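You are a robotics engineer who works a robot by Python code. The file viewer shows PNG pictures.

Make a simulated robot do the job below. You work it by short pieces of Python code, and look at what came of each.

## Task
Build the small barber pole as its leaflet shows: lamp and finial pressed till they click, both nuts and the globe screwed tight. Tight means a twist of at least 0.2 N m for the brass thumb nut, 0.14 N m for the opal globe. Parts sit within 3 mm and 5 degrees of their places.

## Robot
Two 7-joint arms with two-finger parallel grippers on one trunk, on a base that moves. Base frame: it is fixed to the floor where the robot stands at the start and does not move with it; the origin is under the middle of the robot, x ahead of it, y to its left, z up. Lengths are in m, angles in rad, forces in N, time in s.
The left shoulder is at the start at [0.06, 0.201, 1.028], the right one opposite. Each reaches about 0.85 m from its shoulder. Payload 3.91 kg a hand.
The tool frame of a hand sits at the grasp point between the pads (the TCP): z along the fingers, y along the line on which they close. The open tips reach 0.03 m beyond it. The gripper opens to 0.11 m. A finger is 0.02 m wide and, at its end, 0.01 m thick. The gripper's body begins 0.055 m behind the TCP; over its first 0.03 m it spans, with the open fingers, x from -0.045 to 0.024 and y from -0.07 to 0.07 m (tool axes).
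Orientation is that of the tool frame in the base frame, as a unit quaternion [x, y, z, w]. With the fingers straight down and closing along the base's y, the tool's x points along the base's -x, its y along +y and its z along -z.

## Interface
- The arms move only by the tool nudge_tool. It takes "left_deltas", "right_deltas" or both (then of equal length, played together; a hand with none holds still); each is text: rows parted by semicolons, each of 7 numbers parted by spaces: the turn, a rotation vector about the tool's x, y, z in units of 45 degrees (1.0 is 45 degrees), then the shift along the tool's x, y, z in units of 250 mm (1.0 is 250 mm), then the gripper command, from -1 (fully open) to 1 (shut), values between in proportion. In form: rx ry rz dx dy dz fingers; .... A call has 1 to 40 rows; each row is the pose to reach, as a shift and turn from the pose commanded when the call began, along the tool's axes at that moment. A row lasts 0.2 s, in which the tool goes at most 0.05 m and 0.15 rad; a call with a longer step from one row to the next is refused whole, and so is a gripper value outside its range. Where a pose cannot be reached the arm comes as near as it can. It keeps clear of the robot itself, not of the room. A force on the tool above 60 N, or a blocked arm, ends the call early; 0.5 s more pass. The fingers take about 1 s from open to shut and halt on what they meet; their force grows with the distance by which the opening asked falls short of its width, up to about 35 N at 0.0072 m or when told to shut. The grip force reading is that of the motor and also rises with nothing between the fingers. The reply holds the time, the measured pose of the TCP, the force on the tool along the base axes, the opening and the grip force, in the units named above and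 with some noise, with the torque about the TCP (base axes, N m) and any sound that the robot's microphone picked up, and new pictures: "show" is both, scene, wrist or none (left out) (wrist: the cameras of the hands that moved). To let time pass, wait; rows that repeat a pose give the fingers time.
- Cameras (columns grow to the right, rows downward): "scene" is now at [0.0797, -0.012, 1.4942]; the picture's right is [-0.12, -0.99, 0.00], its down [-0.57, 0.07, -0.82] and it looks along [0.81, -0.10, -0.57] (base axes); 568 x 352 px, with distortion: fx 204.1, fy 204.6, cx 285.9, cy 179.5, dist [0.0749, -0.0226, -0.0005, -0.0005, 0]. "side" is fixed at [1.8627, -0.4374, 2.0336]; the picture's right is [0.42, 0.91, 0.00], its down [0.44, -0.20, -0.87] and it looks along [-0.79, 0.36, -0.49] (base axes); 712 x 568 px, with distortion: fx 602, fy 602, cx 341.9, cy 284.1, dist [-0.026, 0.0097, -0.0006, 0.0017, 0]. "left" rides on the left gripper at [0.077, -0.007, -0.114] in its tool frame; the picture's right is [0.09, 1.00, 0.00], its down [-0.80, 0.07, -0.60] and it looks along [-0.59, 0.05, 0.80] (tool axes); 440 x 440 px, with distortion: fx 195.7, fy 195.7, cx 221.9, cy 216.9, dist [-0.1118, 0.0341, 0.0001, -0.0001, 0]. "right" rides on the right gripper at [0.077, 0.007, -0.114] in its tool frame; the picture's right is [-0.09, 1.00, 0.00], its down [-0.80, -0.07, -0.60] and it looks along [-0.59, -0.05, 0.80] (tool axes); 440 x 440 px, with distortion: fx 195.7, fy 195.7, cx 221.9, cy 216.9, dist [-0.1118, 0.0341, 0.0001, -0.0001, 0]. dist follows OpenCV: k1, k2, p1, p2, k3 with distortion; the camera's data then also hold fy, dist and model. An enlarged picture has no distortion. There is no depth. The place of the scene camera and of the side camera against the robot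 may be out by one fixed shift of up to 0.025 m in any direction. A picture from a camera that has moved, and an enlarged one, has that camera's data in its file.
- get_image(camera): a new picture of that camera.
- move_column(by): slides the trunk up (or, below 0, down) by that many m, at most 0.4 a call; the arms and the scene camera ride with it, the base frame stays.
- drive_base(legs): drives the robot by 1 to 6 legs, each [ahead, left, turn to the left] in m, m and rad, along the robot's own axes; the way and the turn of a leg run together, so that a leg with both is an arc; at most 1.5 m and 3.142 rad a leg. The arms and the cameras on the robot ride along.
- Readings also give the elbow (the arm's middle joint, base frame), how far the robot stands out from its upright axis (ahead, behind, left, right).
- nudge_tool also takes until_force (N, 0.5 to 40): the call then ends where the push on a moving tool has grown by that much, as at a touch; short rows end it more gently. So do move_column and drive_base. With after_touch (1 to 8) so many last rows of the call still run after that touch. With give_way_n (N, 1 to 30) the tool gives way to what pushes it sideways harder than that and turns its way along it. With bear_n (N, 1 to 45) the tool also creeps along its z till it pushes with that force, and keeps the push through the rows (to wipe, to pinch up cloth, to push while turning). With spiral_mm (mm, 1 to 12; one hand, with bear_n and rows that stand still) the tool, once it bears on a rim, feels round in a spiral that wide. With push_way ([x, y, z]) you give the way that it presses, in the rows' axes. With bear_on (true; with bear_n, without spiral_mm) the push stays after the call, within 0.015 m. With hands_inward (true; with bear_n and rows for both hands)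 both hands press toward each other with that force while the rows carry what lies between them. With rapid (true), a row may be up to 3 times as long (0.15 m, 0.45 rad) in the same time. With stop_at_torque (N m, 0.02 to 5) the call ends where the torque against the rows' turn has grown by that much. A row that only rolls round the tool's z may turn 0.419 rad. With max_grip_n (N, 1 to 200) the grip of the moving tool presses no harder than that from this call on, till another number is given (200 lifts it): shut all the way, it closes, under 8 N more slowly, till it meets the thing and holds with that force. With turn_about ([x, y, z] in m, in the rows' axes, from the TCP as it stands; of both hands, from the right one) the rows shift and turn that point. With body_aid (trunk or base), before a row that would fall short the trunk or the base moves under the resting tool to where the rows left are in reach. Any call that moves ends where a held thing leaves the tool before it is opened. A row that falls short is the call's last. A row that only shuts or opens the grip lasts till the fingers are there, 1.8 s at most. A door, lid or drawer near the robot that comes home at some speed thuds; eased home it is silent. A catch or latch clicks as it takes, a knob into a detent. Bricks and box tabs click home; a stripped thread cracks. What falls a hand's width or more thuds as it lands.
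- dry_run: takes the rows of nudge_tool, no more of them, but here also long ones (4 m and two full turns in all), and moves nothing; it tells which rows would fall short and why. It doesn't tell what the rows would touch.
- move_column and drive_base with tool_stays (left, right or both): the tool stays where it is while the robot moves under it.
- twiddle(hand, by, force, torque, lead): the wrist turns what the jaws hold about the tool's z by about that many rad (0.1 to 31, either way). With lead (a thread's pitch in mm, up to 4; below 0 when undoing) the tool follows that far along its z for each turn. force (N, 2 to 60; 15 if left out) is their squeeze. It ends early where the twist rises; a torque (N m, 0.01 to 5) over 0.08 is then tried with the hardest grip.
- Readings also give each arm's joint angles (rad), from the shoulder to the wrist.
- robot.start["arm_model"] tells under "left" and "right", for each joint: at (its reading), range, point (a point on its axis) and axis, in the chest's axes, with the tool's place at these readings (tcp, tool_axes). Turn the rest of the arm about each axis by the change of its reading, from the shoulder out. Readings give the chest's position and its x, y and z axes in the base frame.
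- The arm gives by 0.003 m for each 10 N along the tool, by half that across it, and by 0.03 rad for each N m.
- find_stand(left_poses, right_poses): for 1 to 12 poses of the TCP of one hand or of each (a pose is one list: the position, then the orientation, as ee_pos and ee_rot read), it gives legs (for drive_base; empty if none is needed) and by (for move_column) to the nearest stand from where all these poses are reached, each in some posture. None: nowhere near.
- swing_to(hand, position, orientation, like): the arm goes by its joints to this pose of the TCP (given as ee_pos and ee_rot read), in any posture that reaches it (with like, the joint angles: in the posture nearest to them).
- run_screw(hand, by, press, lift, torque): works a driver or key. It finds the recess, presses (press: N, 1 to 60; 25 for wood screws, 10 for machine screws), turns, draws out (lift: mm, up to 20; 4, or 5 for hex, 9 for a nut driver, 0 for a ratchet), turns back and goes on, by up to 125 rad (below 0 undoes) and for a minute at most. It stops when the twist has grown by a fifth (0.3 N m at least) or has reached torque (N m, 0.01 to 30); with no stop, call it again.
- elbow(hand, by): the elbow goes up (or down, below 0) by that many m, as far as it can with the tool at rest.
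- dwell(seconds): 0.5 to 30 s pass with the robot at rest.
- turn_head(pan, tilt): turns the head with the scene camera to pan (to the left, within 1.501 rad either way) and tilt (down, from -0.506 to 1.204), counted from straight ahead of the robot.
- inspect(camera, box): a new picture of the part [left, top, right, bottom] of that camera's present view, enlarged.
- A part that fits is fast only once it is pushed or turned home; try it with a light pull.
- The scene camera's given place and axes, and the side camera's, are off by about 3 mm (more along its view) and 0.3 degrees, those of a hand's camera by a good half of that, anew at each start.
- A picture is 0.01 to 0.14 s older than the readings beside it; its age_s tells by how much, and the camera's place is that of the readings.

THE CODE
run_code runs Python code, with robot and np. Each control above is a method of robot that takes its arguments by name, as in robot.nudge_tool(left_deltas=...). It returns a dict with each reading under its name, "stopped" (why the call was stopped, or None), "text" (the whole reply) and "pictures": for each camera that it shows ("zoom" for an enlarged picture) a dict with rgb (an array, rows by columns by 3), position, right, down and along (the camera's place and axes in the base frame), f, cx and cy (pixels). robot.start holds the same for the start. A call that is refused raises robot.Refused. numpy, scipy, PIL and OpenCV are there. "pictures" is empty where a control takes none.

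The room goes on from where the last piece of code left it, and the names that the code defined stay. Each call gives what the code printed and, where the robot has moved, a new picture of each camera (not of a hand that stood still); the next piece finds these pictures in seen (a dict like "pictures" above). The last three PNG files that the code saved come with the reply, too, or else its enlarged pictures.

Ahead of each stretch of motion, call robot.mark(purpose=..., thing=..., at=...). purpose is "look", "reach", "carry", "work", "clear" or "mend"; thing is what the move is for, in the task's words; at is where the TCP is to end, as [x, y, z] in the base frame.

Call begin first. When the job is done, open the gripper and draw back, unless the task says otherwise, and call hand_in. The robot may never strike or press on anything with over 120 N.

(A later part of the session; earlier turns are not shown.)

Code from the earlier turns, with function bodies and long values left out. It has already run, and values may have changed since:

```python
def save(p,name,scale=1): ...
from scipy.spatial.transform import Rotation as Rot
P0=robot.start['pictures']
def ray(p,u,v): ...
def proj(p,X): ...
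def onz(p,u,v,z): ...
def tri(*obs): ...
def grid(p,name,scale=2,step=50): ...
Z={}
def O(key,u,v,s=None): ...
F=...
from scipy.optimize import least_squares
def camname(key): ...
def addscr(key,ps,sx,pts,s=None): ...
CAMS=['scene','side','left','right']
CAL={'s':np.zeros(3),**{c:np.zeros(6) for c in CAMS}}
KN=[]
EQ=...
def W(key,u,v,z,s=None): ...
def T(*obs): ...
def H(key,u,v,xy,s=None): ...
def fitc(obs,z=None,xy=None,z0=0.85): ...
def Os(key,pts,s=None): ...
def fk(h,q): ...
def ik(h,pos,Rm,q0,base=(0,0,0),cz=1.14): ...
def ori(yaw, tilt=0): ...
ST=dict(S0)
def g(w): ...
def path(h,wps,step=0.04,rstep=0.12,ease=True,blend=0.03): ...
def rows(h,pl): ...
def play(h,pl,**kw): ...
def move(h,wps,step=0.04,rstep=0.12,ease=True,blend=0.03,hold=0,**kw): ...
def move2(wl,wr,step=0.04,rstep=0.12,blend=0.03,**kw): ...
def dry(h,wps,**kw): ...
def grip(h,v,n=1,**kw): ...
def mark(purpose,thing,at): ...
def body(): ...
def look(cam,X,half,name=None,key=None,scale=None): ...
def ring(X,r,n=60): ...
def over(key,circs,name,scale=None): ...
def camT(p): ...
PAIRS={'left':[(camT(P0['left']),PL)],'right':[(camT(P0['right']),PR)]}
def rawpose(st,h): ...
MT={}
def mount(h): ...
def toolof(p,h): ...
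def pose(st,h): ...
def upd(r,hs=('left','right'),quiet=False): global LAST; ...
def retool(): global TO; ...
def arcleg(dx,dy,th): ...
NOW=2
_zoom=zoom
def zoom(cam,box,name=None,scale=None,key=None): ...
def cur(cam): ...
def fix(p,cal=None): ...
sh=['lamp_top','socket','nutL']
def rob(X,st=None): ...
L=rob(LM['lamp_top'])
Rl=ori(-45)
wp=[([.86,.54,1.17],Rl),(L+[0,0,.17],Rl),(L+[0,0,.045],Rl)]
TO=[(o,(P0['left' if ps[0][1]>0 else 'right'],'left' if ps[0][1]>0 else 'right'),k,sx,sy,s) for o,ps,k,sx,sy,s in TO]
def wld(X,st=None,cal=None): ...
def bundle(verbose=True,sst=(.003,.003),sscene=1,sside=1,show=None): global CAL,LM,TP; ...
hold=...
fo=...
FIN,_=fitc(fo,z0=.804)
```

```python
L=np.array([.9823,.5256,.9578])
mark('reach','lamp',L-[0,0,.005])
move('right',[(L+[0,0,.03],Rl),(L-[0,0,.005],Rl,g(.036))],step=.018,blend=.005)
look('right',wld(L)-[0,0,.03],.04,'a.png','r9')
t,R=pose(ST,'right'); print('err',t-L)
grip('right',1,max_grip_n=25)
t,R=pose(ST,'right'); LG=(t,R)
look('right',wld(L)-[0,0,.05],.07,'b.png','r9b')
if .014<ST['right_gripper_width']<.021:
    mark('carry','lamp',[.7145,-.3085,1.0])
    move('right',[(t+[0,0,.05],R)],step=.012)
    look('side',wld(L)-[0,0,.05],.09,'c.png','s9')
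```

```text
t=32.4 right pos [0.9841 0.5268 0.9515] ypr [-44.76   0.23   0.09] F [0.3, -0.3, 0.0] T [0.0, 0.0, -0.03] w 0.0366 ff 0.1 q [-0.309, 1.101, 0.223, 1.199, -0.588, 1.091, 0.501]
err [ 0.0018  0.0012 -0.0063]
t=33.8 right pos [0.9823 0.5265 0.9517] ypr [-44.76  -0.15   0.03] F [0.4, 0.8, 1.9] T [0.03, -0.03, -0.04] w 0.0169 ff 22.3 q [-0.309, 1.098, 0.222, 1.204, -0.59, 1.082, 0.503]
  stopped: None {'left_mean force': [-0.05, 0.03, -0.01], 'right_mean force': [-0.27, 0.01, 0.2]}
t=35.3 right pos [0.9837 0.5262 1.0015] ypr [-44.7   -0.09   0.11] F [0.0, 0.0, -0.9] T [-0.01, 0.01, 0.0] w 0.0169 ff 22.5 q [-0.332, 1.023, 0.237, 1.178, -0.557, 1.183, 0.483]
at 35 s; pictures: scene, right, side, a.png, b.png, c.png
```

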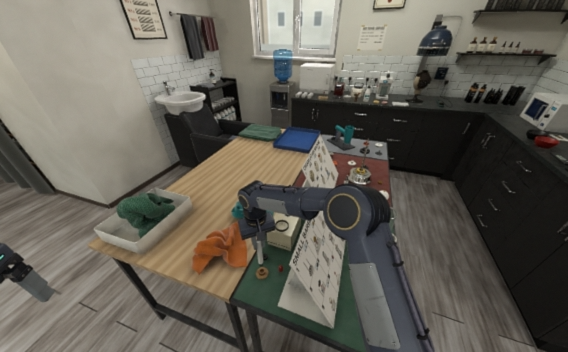

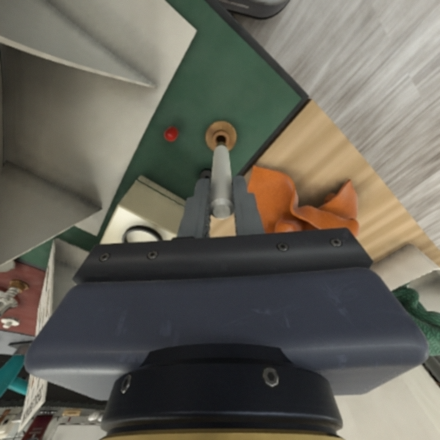

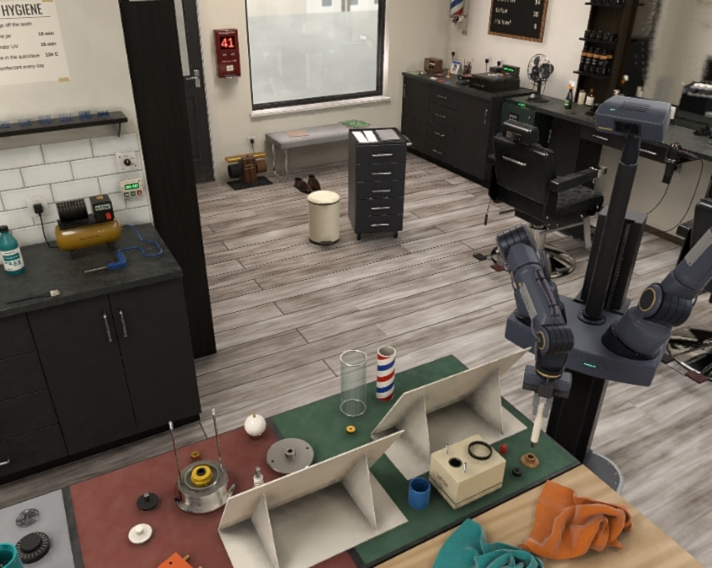

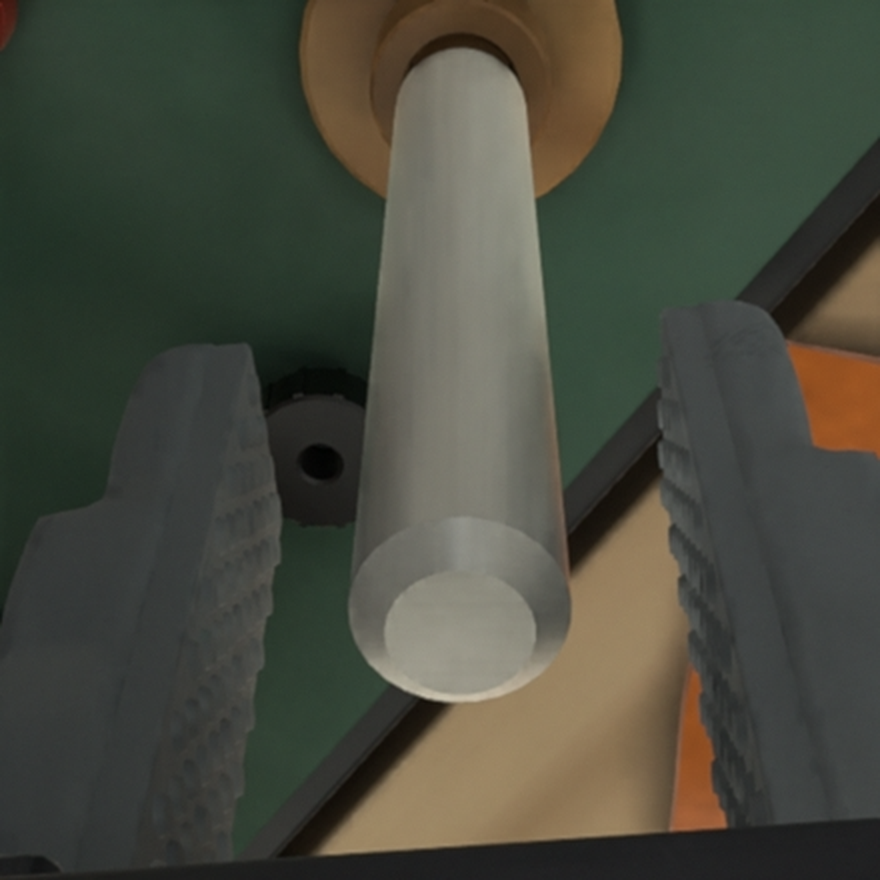

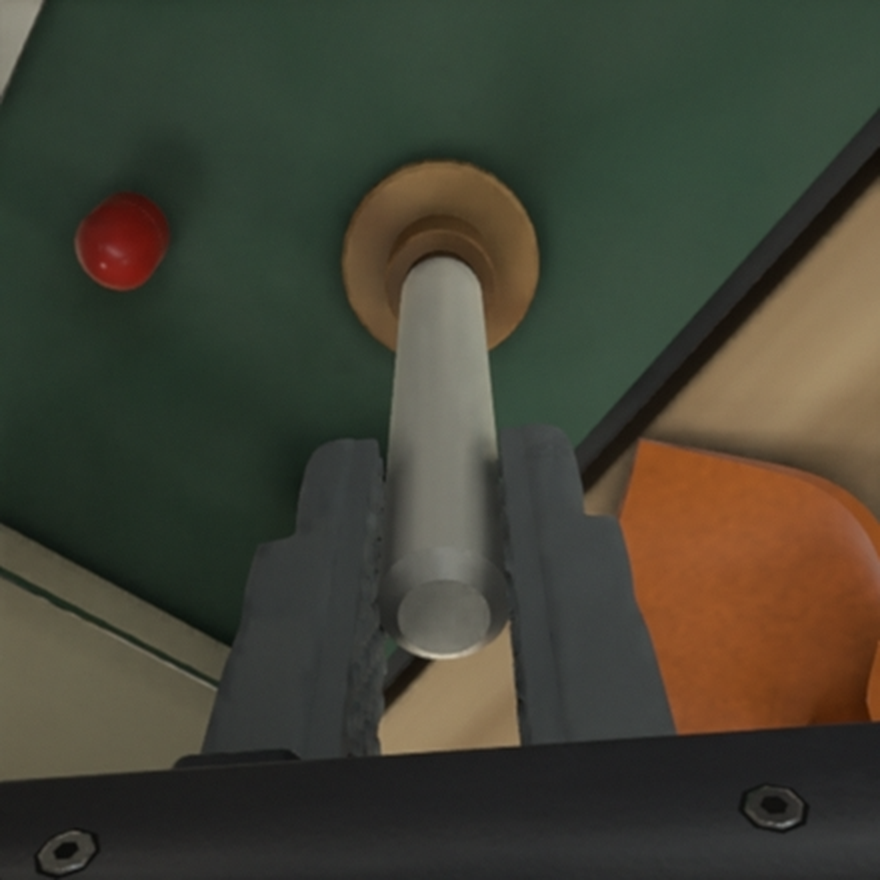

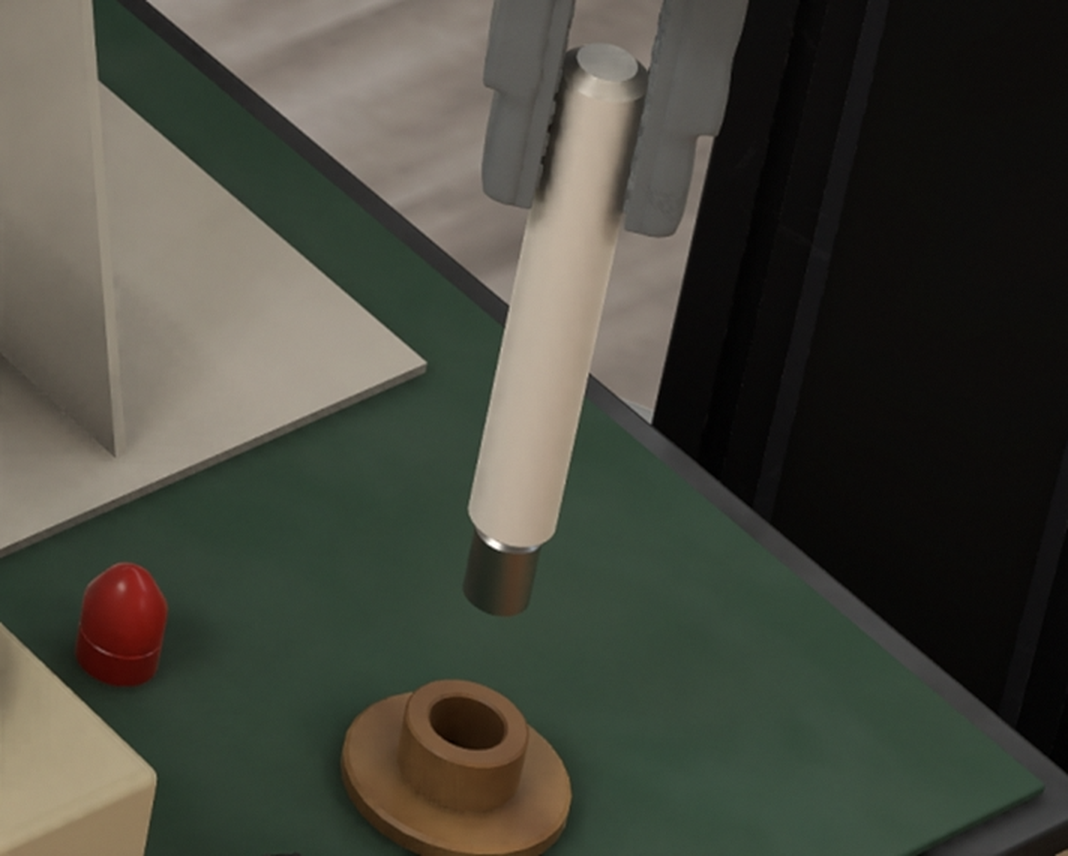

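```python
Fr=np.array([.9201,.4830,.8042]); Rf=ori(-150)
wr=[([.95,.58,1.15],R),([.89,.61,1.26],R),([.70,.58,1.26],R)]
wl=[([1.05,.64,1.10],ori(-125),g(.05)),([.95,.50,.99],Rf,g(.036)),(Fr+[0,0,.12],Rf),(Fr+[0,0,.07],Rf)]
dry('right',wr); dry('left',wl+[(Fr+[0,0,.033],Rf)])
mark('reach','finial',Fr+[0,0,.033])
move2(wl,wr,step=.035); print(Fr+[0,0,.07]); body()
look('left',wld(Fr)+[0,0,.025],.04,'a.png','l10'); look('side',wld(Fr)+[0,0,.1],.14,'b.png','s10');
```

```text
14 rows: every row is in reach
20 rows: left hand would fall short: row 12, 13, 14, 15, 16, 17, 18, 19, 20 (row 12: the arm would meet the other arm; short by 0.028 m and 0.052 rad; no clear posture reaches the last pose from here; it does with the base 0.1 m ahead and 0.0 to the left; it does with the tool turned by [-0.07, -0.244, 0.0] rad about the base axes; with body_aid the robot looks for a place from which the rows are in reach)
t=40.7 left pos [0.9187 0.4852 0.8748] ypr [-150.13   -0.18    0.26] F [0.1, 0.9, 0.5] T [0.0, 0.0, 0.02] w 0.037 ff 0.0 q [-0.241, 1.311, 0.358, 1.108, -0.803, 1.047, -0.691]
t=40.7 right pos [0.6985 0.5791 1.2601] ypr [-44.75  -0.06   0.16] F [0.0, 0.6, 0.1] T [0.0, 0.01, 0.0] w 0.0169 ff 23.0 q [-0.161, 0.031, 0.239, 1.614, -0.328, 1.632, 0.138]
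[0.9201 0.483  0.8742]
base [0.6858, 0.9887, -1.045] chest [0.6875, 0.9853, 1.128] [[0.5006, -0.8657, -0.002], [0.8657, 0.5006, 0.0007], [0.0004, -0.0021, 1.0]] [-0.572, 0.018]
at 41 s; pictures: scene, right, left, side, a.png, b.png
```

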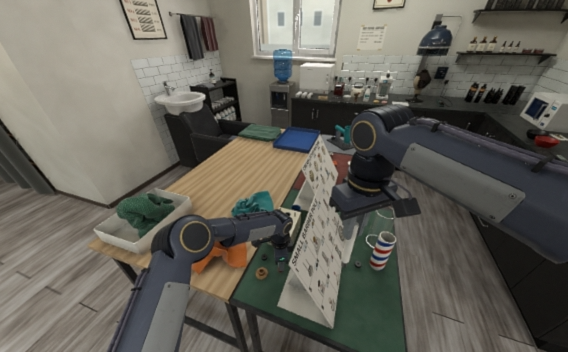

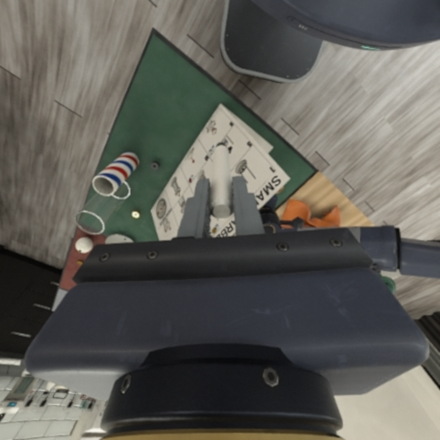

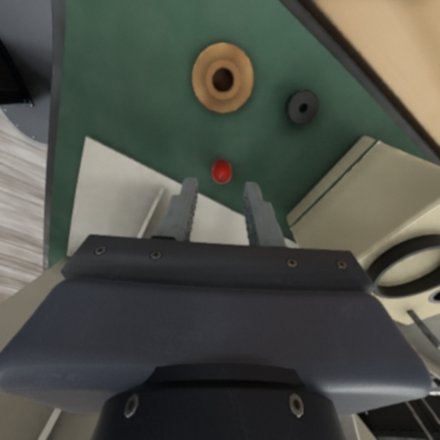

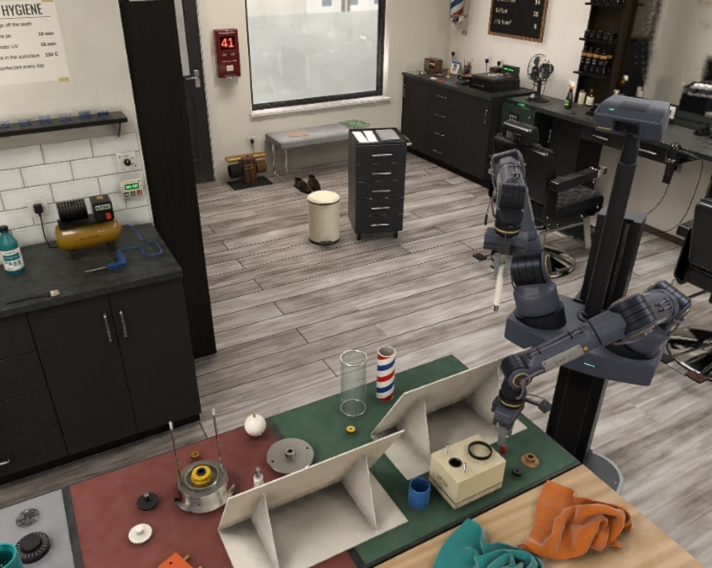

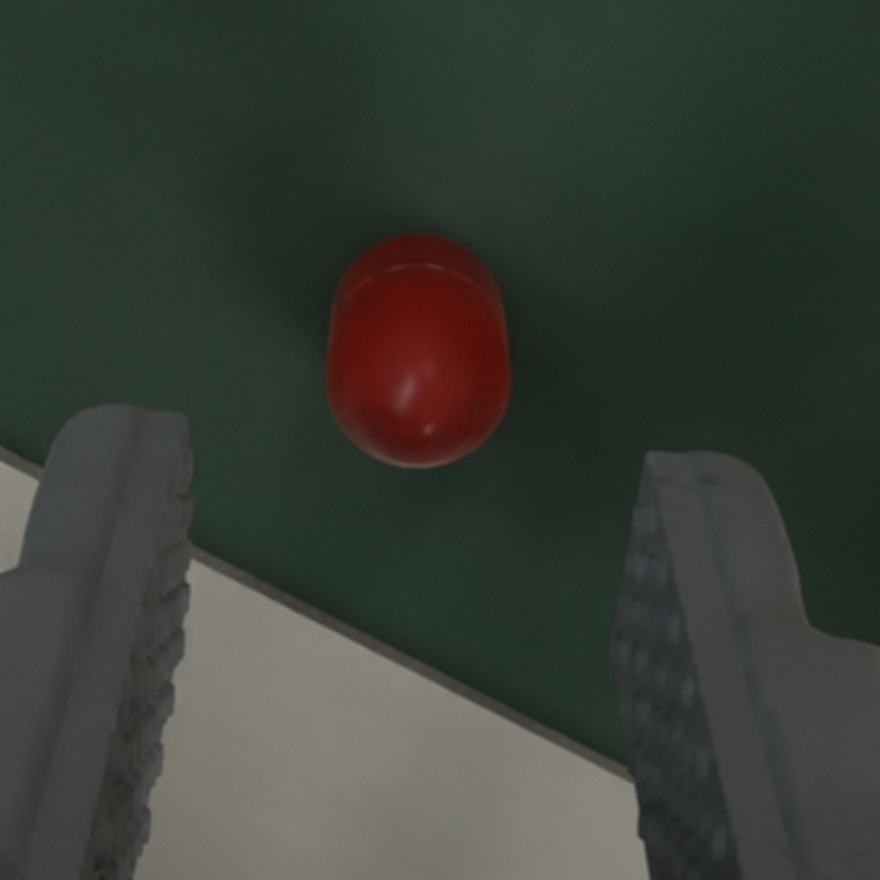

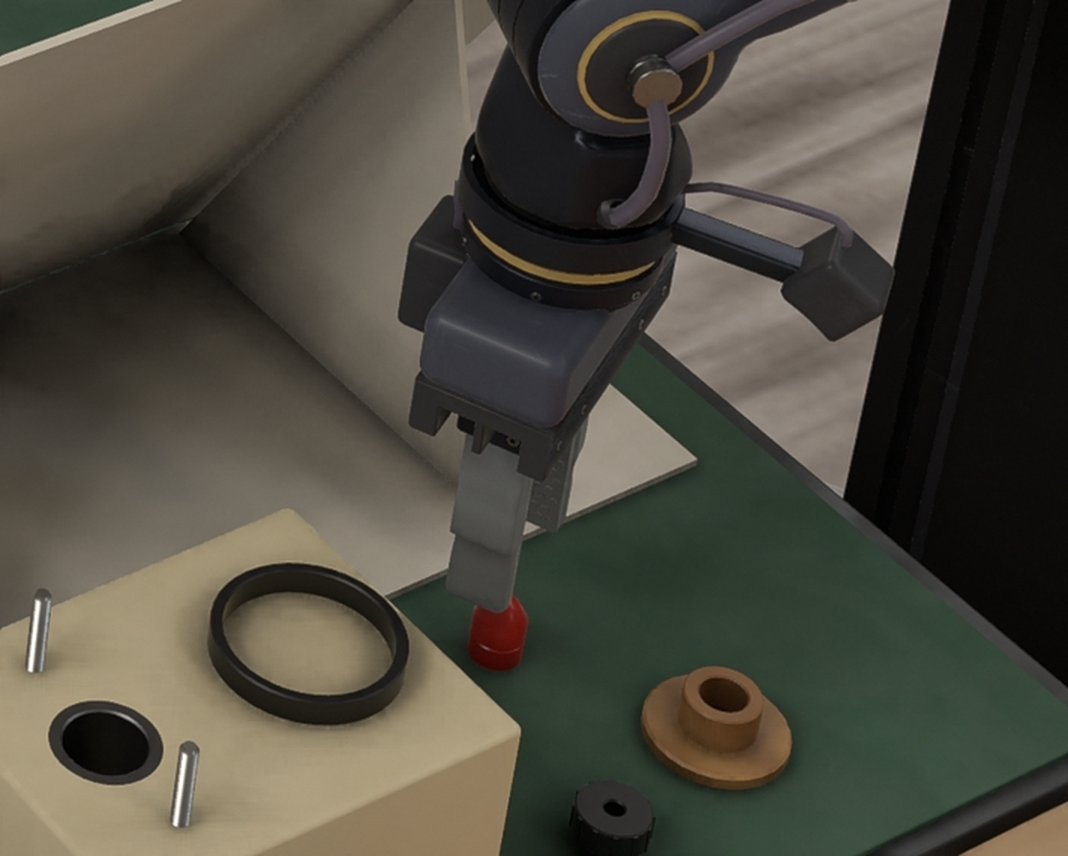

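```python
fl=Os('l10',[(340,280),(365,249),(395,236),(420,233),(450,239),(480,259),(497,283)])
for z in(.8035,.8045): c,_=fitc(fl,z=z); print(c,_,rob(c))
c,_=fitc(fl+fo,z0=.804); print(c,_,rob(c))
print(rob(W('l10',419,375,.8192)))
Fr=rob(c)
mark('reach','finial',Fr+[0,0,.033])
move('left',[(Fr+[0,0,.06],Rf),(Fr+[0,0,.0332],Rf)],step=.012,blend=.003,hold=1)
print(Fr+[0,0,.0332])
look('left',wld(Fr)+[0,0,.012],.03,'a.png','l11'); look('side',wld(Fr)+[0,0,.02],.05,'b.png','s11');
```

```text
[0.9239 0.4843 0.8035 0.009 ] 0.03 [0.9211 0.4856 0.8035]
[0.9243 0.4845 0.8045 0.0089] 0.03 [0.9214 0.4859 0.8045]
[0.9236 0.482  0.8055 0.0099] 0.96 [0.9207 0.4833 0.8055]
[0.9216 0.4859 0.8192]
t=42.0 left pos [0.921  0.482  0.8387] ypr [-149.63    0.28   -0.12] F [0.1, 0.2, -0.1] T [0.01, 0.01, 0.0] w 0.037 ff 0.0 q [-0.223, 1.395, 0.356, 1.054, -0.834, 1.025, -0.689]
[0.9207 0.4833 0.8387]
at 42 s; pictures: scene, left, side, a.png, b.png
```

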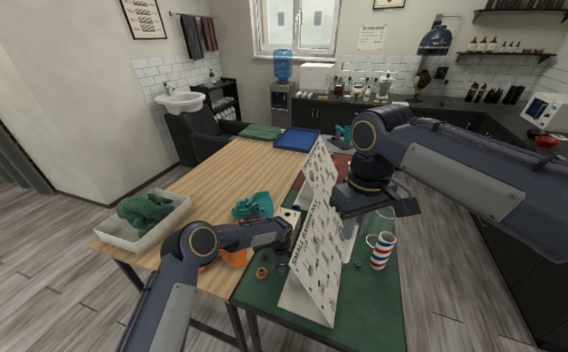

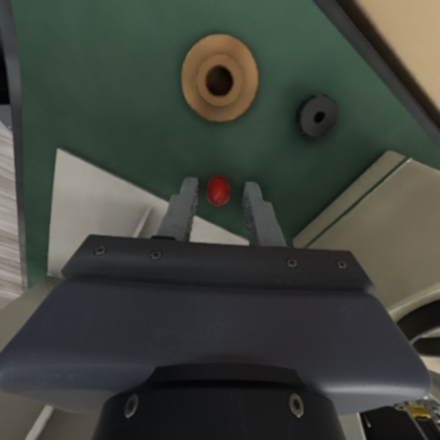

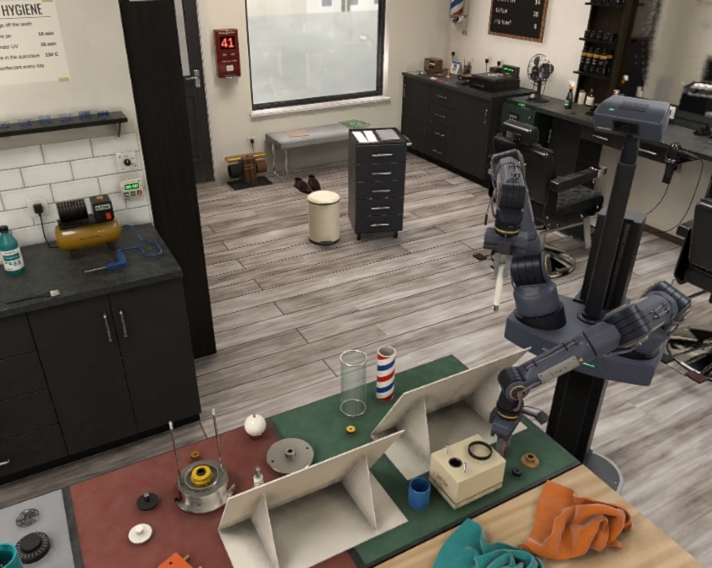

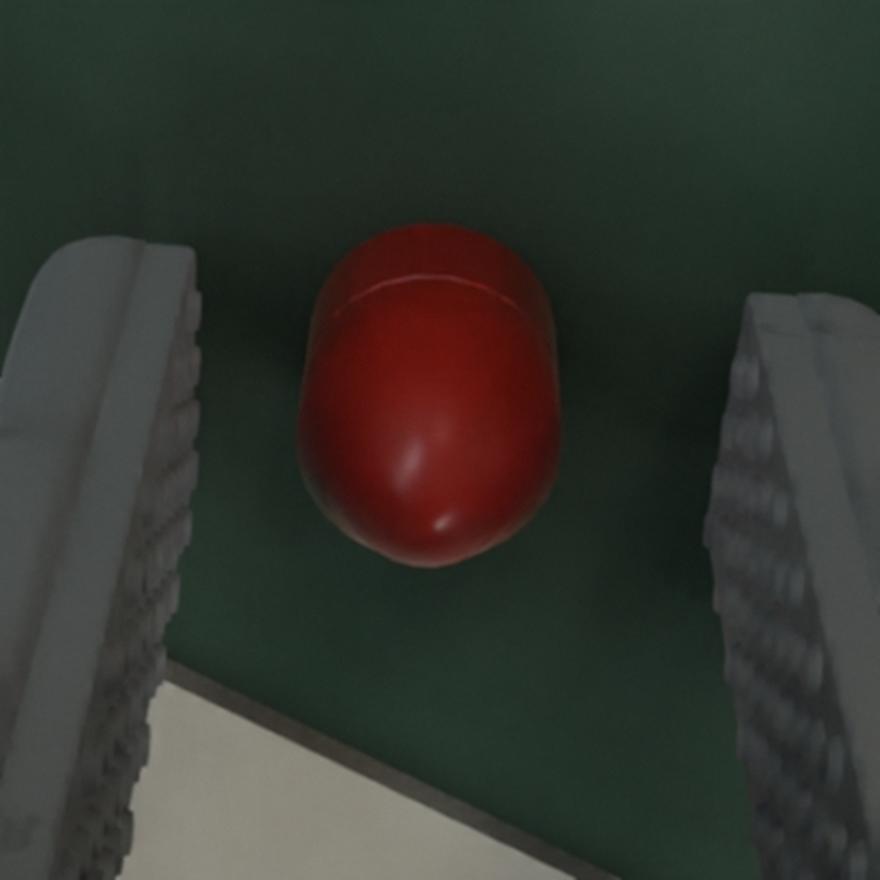

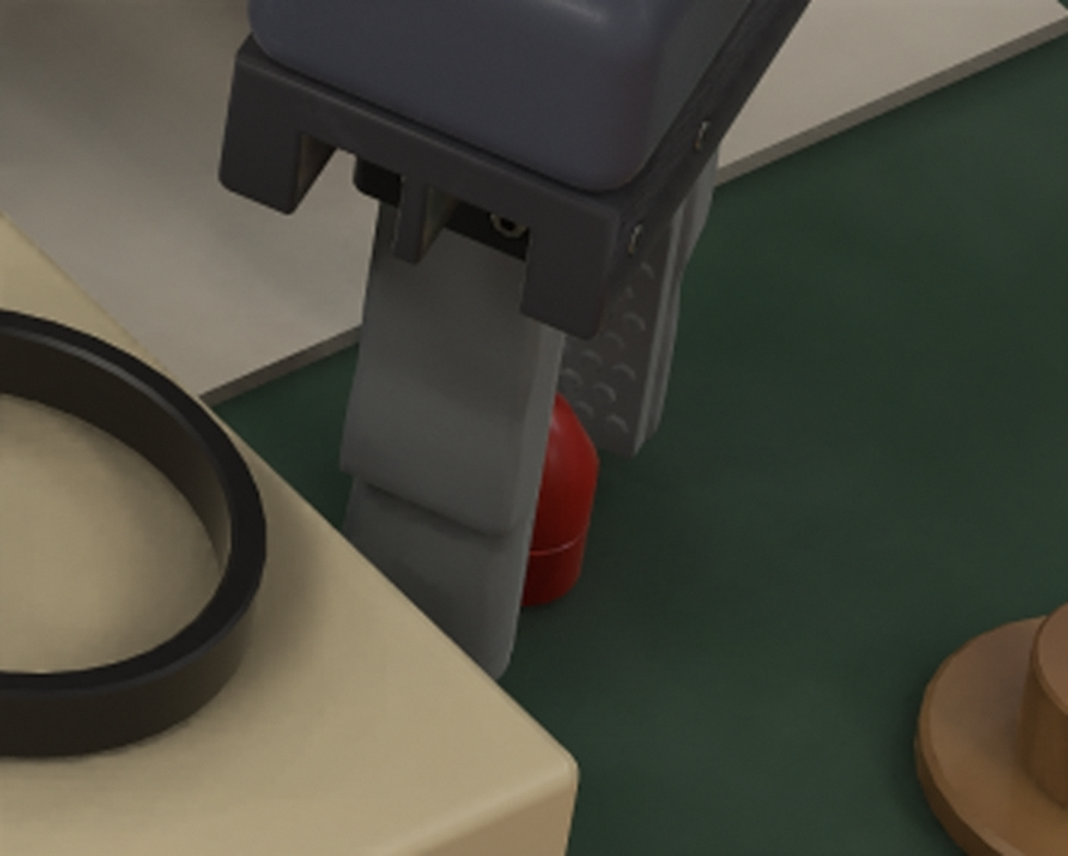

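```python
fl2=Os('l11',[(322,290),(350,252),(390,231),(435,223),(480,231),(520,256),(546,295)])
for z in(.803,.804,.805): c,_=fitc(fl2,z=z); print(c,_,rob(c))
c,_=fitc(fl+fl2,z0=.804); print(c,_,rob(c))
c,_=fitc(fl2,z=.804); Fr=rob(c); t,R=pose(ST,'left'); print(R.T@(Fr-t))
move('left',[(Fr+[0,0,.0328],R)],hold=1)
grip('left',1,max_grip_n=25)
t,R=pose(ST,'left'); print('finial foot in tool',R.T@(Fr-t)); FG=(t,R,Fr.copy())
look('left',wld(Fr)+[0,0,.012],.03,'a.png','l12');
```

```text
[0.9239 0.4832 0.803  0.0089] 0.04 [0.921  0.4845 0.803 ]
[0.9243 0.4835 0.804  0.0088] 0.04 [0.9214 0.4848 0.804 ]
[0.9248 0.4837 0.805  0.0088] 0.04 [0.9219 0.4851 0.805 ]
[0.9258 0.485  0.8082 0.0087] 0.31 [0.9229 0.4863 0.8082]
[ 0.0017 -0.0022  0.0347]
t=42.7 left pos [0.9204 0.4843 0.8376] ypr [-149.67    0.33   -0.19] F [-0.1, -0.3, 0.6] T [-0.02, 0.0, 0.0] w 0.037 ff 0.0 q [-0.222, 1.389, 0.353, 1.072, -0.838, 1.014, -0.681]
t=44.1 left pos [0.9213 0.4842 0.8368] ypr [-149.61    0.45   -0.43] F [0.4, 0.3, 0.8] T [-0.02, -0.02, 0.0] w 0.0171 ff 22.0 q [-0.223, 1.393, 0.353, 1.066, -0.836, 1.019, -0.684]
  stopped: None {'left_mean force': [0.03, 0.09, -0.26], 'right_mean force': [-0.13, 0.21, -0.09]}
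finial foot in tool [ 0.0002 -0.0002  0.0328]
at 44 s; pictures: scene, left, side, a.png
```

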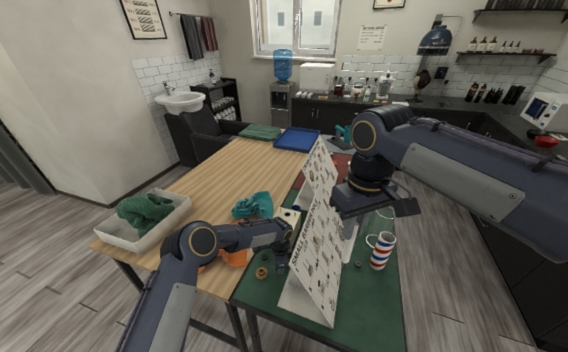

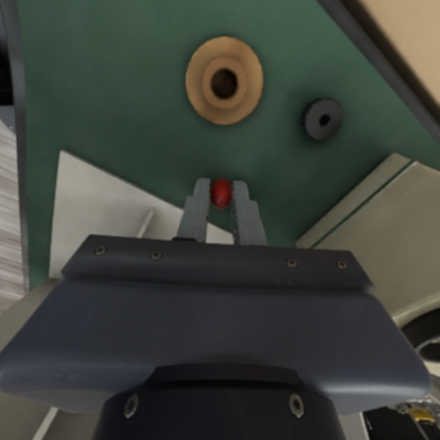

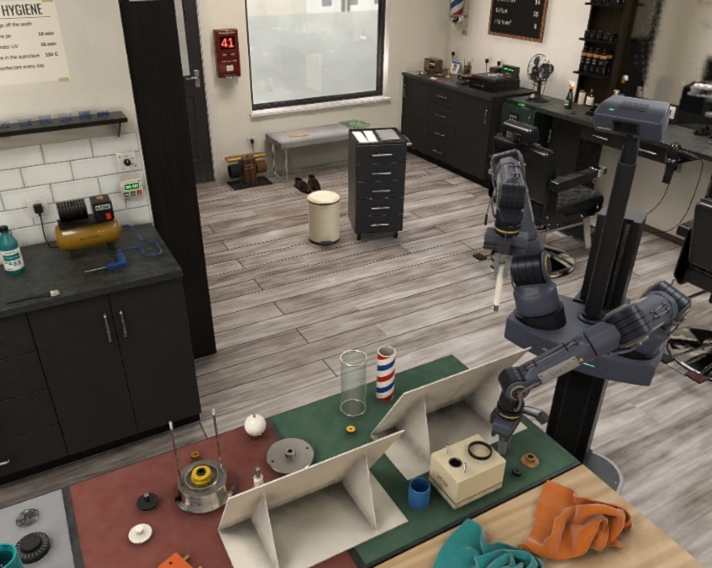

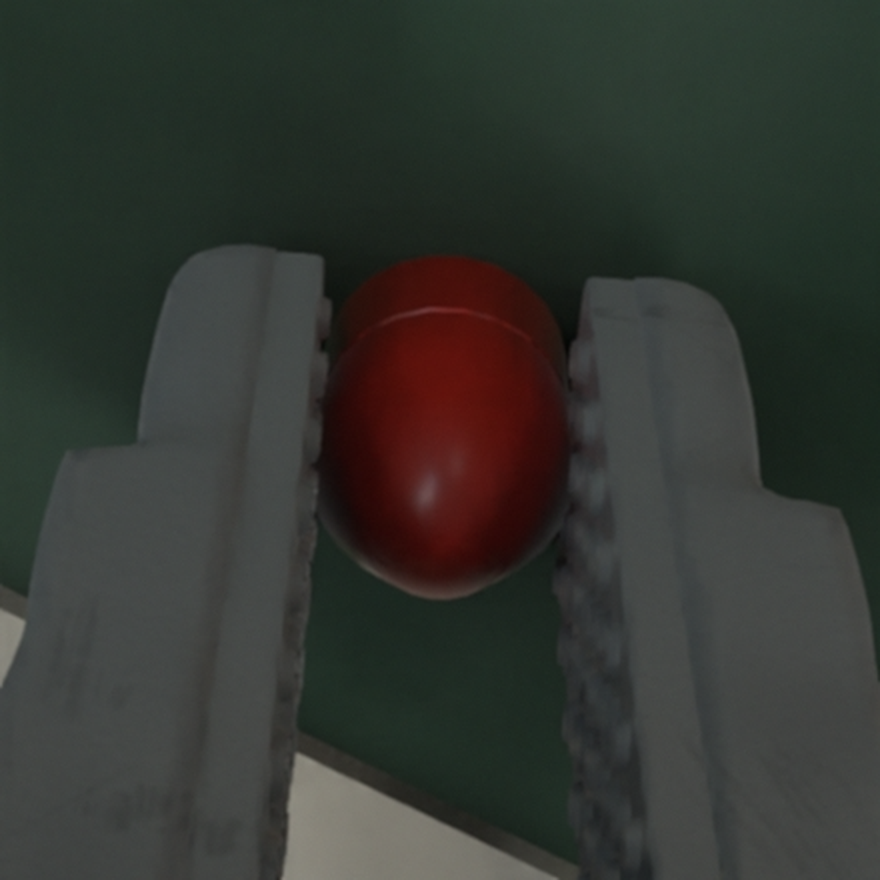

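```python
t,R=pose(ST,'left')
wl=[(t+[.003,.002,.08],R),([.96,.51,1.0],R),([1.07,.66,1.12],ori(-120)),([1.275,1.0,1.19],ori(-55))]
dry('left',wl)
mark('carry','finial',[1.275,1.0,1.19])
move('left',wl); body()
c=np.array(ST['chest position'][:2]); hd=-np.radians(59.97)
d=Rot.from_euler('z',-hd).apply([.16-c[0],.82-c[1],0])
legs=[arcleg(d[0],d[1],-hd),[0.01,-.47,0],[.08,-.33,0]]; print(legs)
if ST['left_gripper_width']>.015:
    mark('carry','lamp',[.7145,-.3085,1.0])
    upd(robot.drive_base(legs=legs)); body(); NOW=3
```

```text
22 rows: every row is in reach
t=49.1 left pos [1.2785 1.0023 1.1856] ypr [-55.16  -0.38  -0.15] F [0.3, -0.1, 0.1] T [-0.03, 0.03, -0.01] w 0.0171 ff 22.5 q [0.637, -0.024, -0.108, 1.532, -0.257, 1.393, -0.651]
base [0.6858, 0.9887, -1.045] chest [0.6875, 0.9869, 1.127] [[0.5006, -0.8657, -0.0009], [0.8657, 0.5006, -0.0004], [0.0008, -0.0006, 1.0]] [-0.572, 0.018]
[[-0.3910946669727744, -0.4274376400233704, np.float64(1.0466739524209994)], [0.01, -0.47, 0], [0.08, -0.33, 0]]
t=56.9 left pos [0.5369 0.5442 1.188 ] ypr [ 4.67 -0.16 -0.33] F [0.0, 0.6, -0.1] T [-0.03, -0.01, 0.01] w 0.0171 ff 22.6 q [0.637, -0.023, -0.108, 1.527, -0.255, 1.398, -0.653]
t=56.9 right pos [ 0.6101 -0.1667  1.2609] ypr [15.1  -0.17  0.13] F [-0.4, 0.2, -0.5] T [0.01, 0.02, -0.02] w 0.0168 ff 23.3 q [-0.162, 0.035, 0.241, 1.607, -0.328, 1.635, 0.138]
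  stopped: None {'cut short': 'leg 1'}
base [0.2551, 0.0253, 0.0] chest [0.2524, 0.0263, 1.1268] [[1.0, -0.0008, -0.001], [0.0008, 1.0, -0.0003], [0.001, 0.0003, 1.0]] [-0.571, 0.019]
at 57 s; pictures: scene, right, left, side
```

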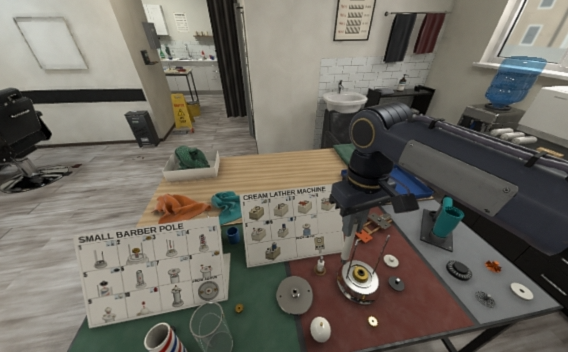

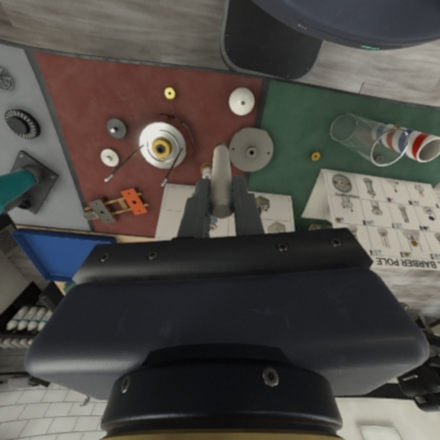

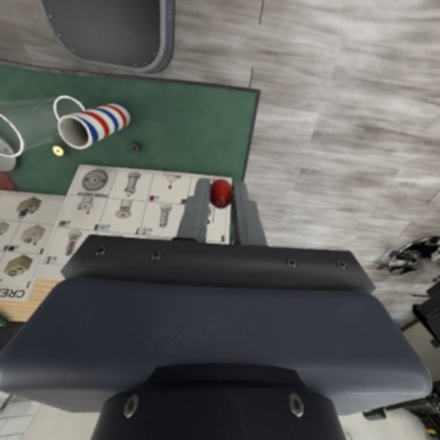

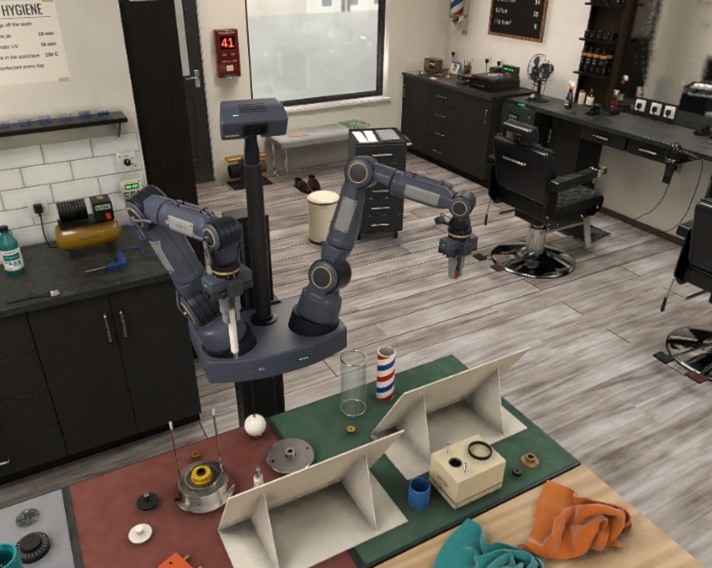

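```python
look('scene',[.716,-.3075,.95],.13,'a.png','c13')
look('right',[.716,-.3075,.96],.11,'b.png','r13')
t,R=pose(ST,'right')
look('side',t-[0,0,.035],.115,'c.png','s13');
```

```text
at 57 s; pictures: a.png, b.png, c.png
```

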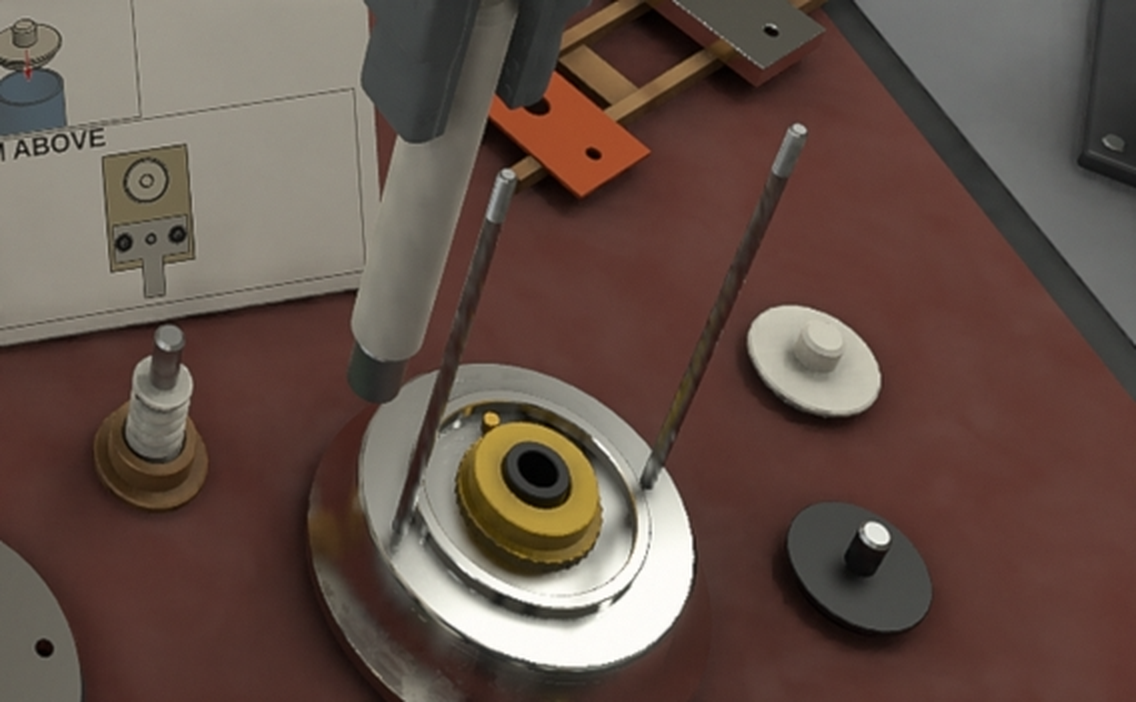

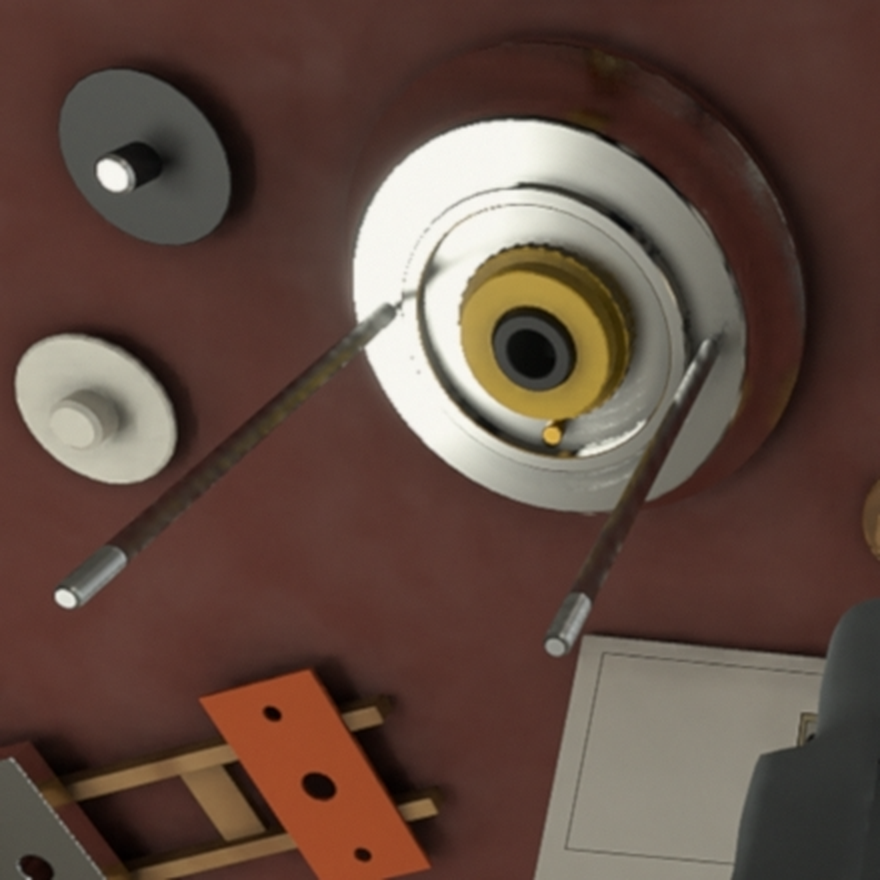

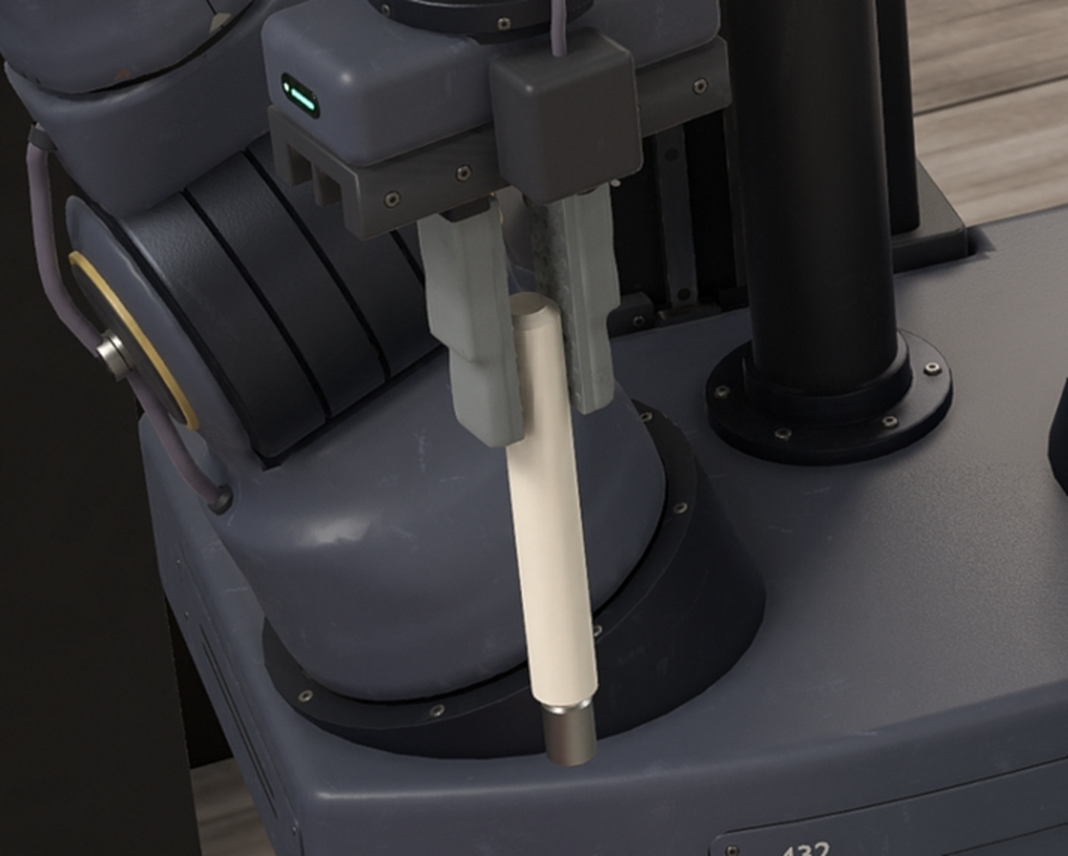

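```python
F_left={k:[o for o in v if o[0]['cam']=='left'] for k,v in F.items()}
for k in list(F):
    F[k]=[o for o in F[k] if o[0]['cam']!='left']
TO_left=[x for x in TO if x[1][1]=='left' and x[0][0]['cam']=='side']
TO=[x for x in TO if not(x[1][1]=='left' and x[0][0]['cam']=='side')]
F['socket']+=[O('c13',537.5,470),O('r13',532,350)]
F['pinion']+=[O('c13',491.5,419),O('r13',553,435.5)]
F['cap_pin']+=[O('c13',875,535.5),O('r13',113,174.5)]
F['rodR']+=[O('c13',798,129),O('r13',65,598)]
F['rodL']=[O('s_base',630,55.5),O('c13',507.5,174.5),O('r13',554.5,646.5)]
F['plate_hR'].append(O('c13',44,647.5))
addscr('s13',(Z['r13'],'right'),-1,[(392,199),(463,172.5),None,(699.5,86.5)])
bundle(2,show=['socket','rodR','rodL','cap_pin','drum_top','glass_top','plate_hub','nutR','nutL','globe_c'])
plug=Os('s13',[(548,755),(558,764),(572,766),(587,762),(597,751)])+Os('c13',[(348,380),(355,396),(372,403),(388,401),(399,390)])
c,e=fitc(plug,z0=1.117); print('plug',c,e,'in tool',R.T@(rob(c)-t))
print('rod yaw',np.degrees(np.arctan2(*(LM['rodL']-LM['rodR'])[[1,0]]))-90,np.linalg.norm(LM['rodL']-LM['rodR']))
```

```text
plate_hR c13 [0.7 0.1] [0.6 0.1]
greencorner r_mid [0.8 0. ] [0.5 0. ]
socket r1_base [-0.5 -1.3] [-0.3 -0.7]
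socket r13 [-0.   1.4] [-0.  1.]
cost 32.4 {'s': array([-0.0051, -0.0046, -0.0081]), 'scene': array([-0.0031,  0.0011, -0.0019, -0.0036, -0.0003, -0.001 ]), 'side': array([-0.0002, -0.0008,  0.0018,  0.001 ,  0.001 ,  0.0006]), 'left': array([ 0.0006, -0.0017,  0.002 ,  0.0003,  0.0005,  0.    ]), 'right': array([ 0.0005,  0.0008, -0.0008, -0.0019, -0.0003,  0.0014]), 'st': {1: array([ 0.0001,  0.    , -0.0005]), 2: array([-0.0001, -0.001 ,  0.0011]), 3: array([ 0.0001,  0.0005, -0.0003])}} [ 0.0228  0.0459  0.0252 -0.064   0.0092  0.0605  0.03  ]
  socket [ 0.714  -0.3076  0.8782] rob [ 0.714  -0.3081  0.8782]
  rodR [ 0.7171 -0.3595  1.0646] rob [ 0.7171 -0.36    1.0646]
  rodL [ 0.7111 -0.2559  1.0642] rob [ 0.7111 -0.2564  1.0642]
  cap_pin [ 0.6945 -0.4473  0.8381] rob [ 0.6945 -0.4478  0.8381]
  drum_top [0.568  0.2991 0.9718] rob [0.5678 0.2985 0.9718]
  glass_top [0.58   0.1833 0.9906] rob [0.5798 0.1828 0.9906]
  plate_hub [ 0.6963 -0.0641  0.8317] rob [ 0.6962 -0.0646  0.8317]
  nutR [ 0.5862 -0.3018  0.8187] rob [ 0.5862 -0.3023  0.8187]
  nutL [0.6737 0.1304 0.8186] rob [0.6736 0.1299 0.8186]
  globe_c [ 0.5729 -0.1229  0.8454] rob [ 0.5728 -0.1234  0.8454]
plug [ 0.6108 -0.1658  1.1186  0.0068] 0.28 in tool [-0.0004 -0.0001  0.1423]
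rod yaw 3.312794922849818 0.1037908609050338
at 57 s; pictures: none, as the robot has not moved
```

```python
SOCK=rob(LM['socket']); Ra=ori(53.3); pt=np.array([-.0004,-.0001,.1423])
Pp=SOCK+[0,0,.006]-Ra@pt
wp=[([.685,-.298,1.15],ori(45)),(Pp+[0,0,.04],Ra),(Pp,Ra)]
dry('right',wp)
mark('carry','lamp',Pp-[0,0,.026])
move('right',wp,step=.03,hold=1); print(Pp)
look('scene',SOCK+[0,0,.01],.035,'a.png','c14'); look('right',SOCK+[0,0,.005],.035,'b.png','r14'); look('side',SOCK+[0,0,.01],.04,'c.png','s14');
```

```text
10 rows: every row is in reach
t=60.2 right pos [ 0.7151 -0.3079  1.0249] ypr [53.23 -0.09  0.07] F [-0.4, 0.1, 0.3] T [0.0, 0.01, 0.0] w 0.0168 ff 22.5 q [0.23, 0.442, 0.016, 1.672, -0.415, 0.99, -0.923]
[ 0.7137 -0.3084  1.0265]
at 60 s; pictures: scene, right, side, a.png, b.png, c.png
```

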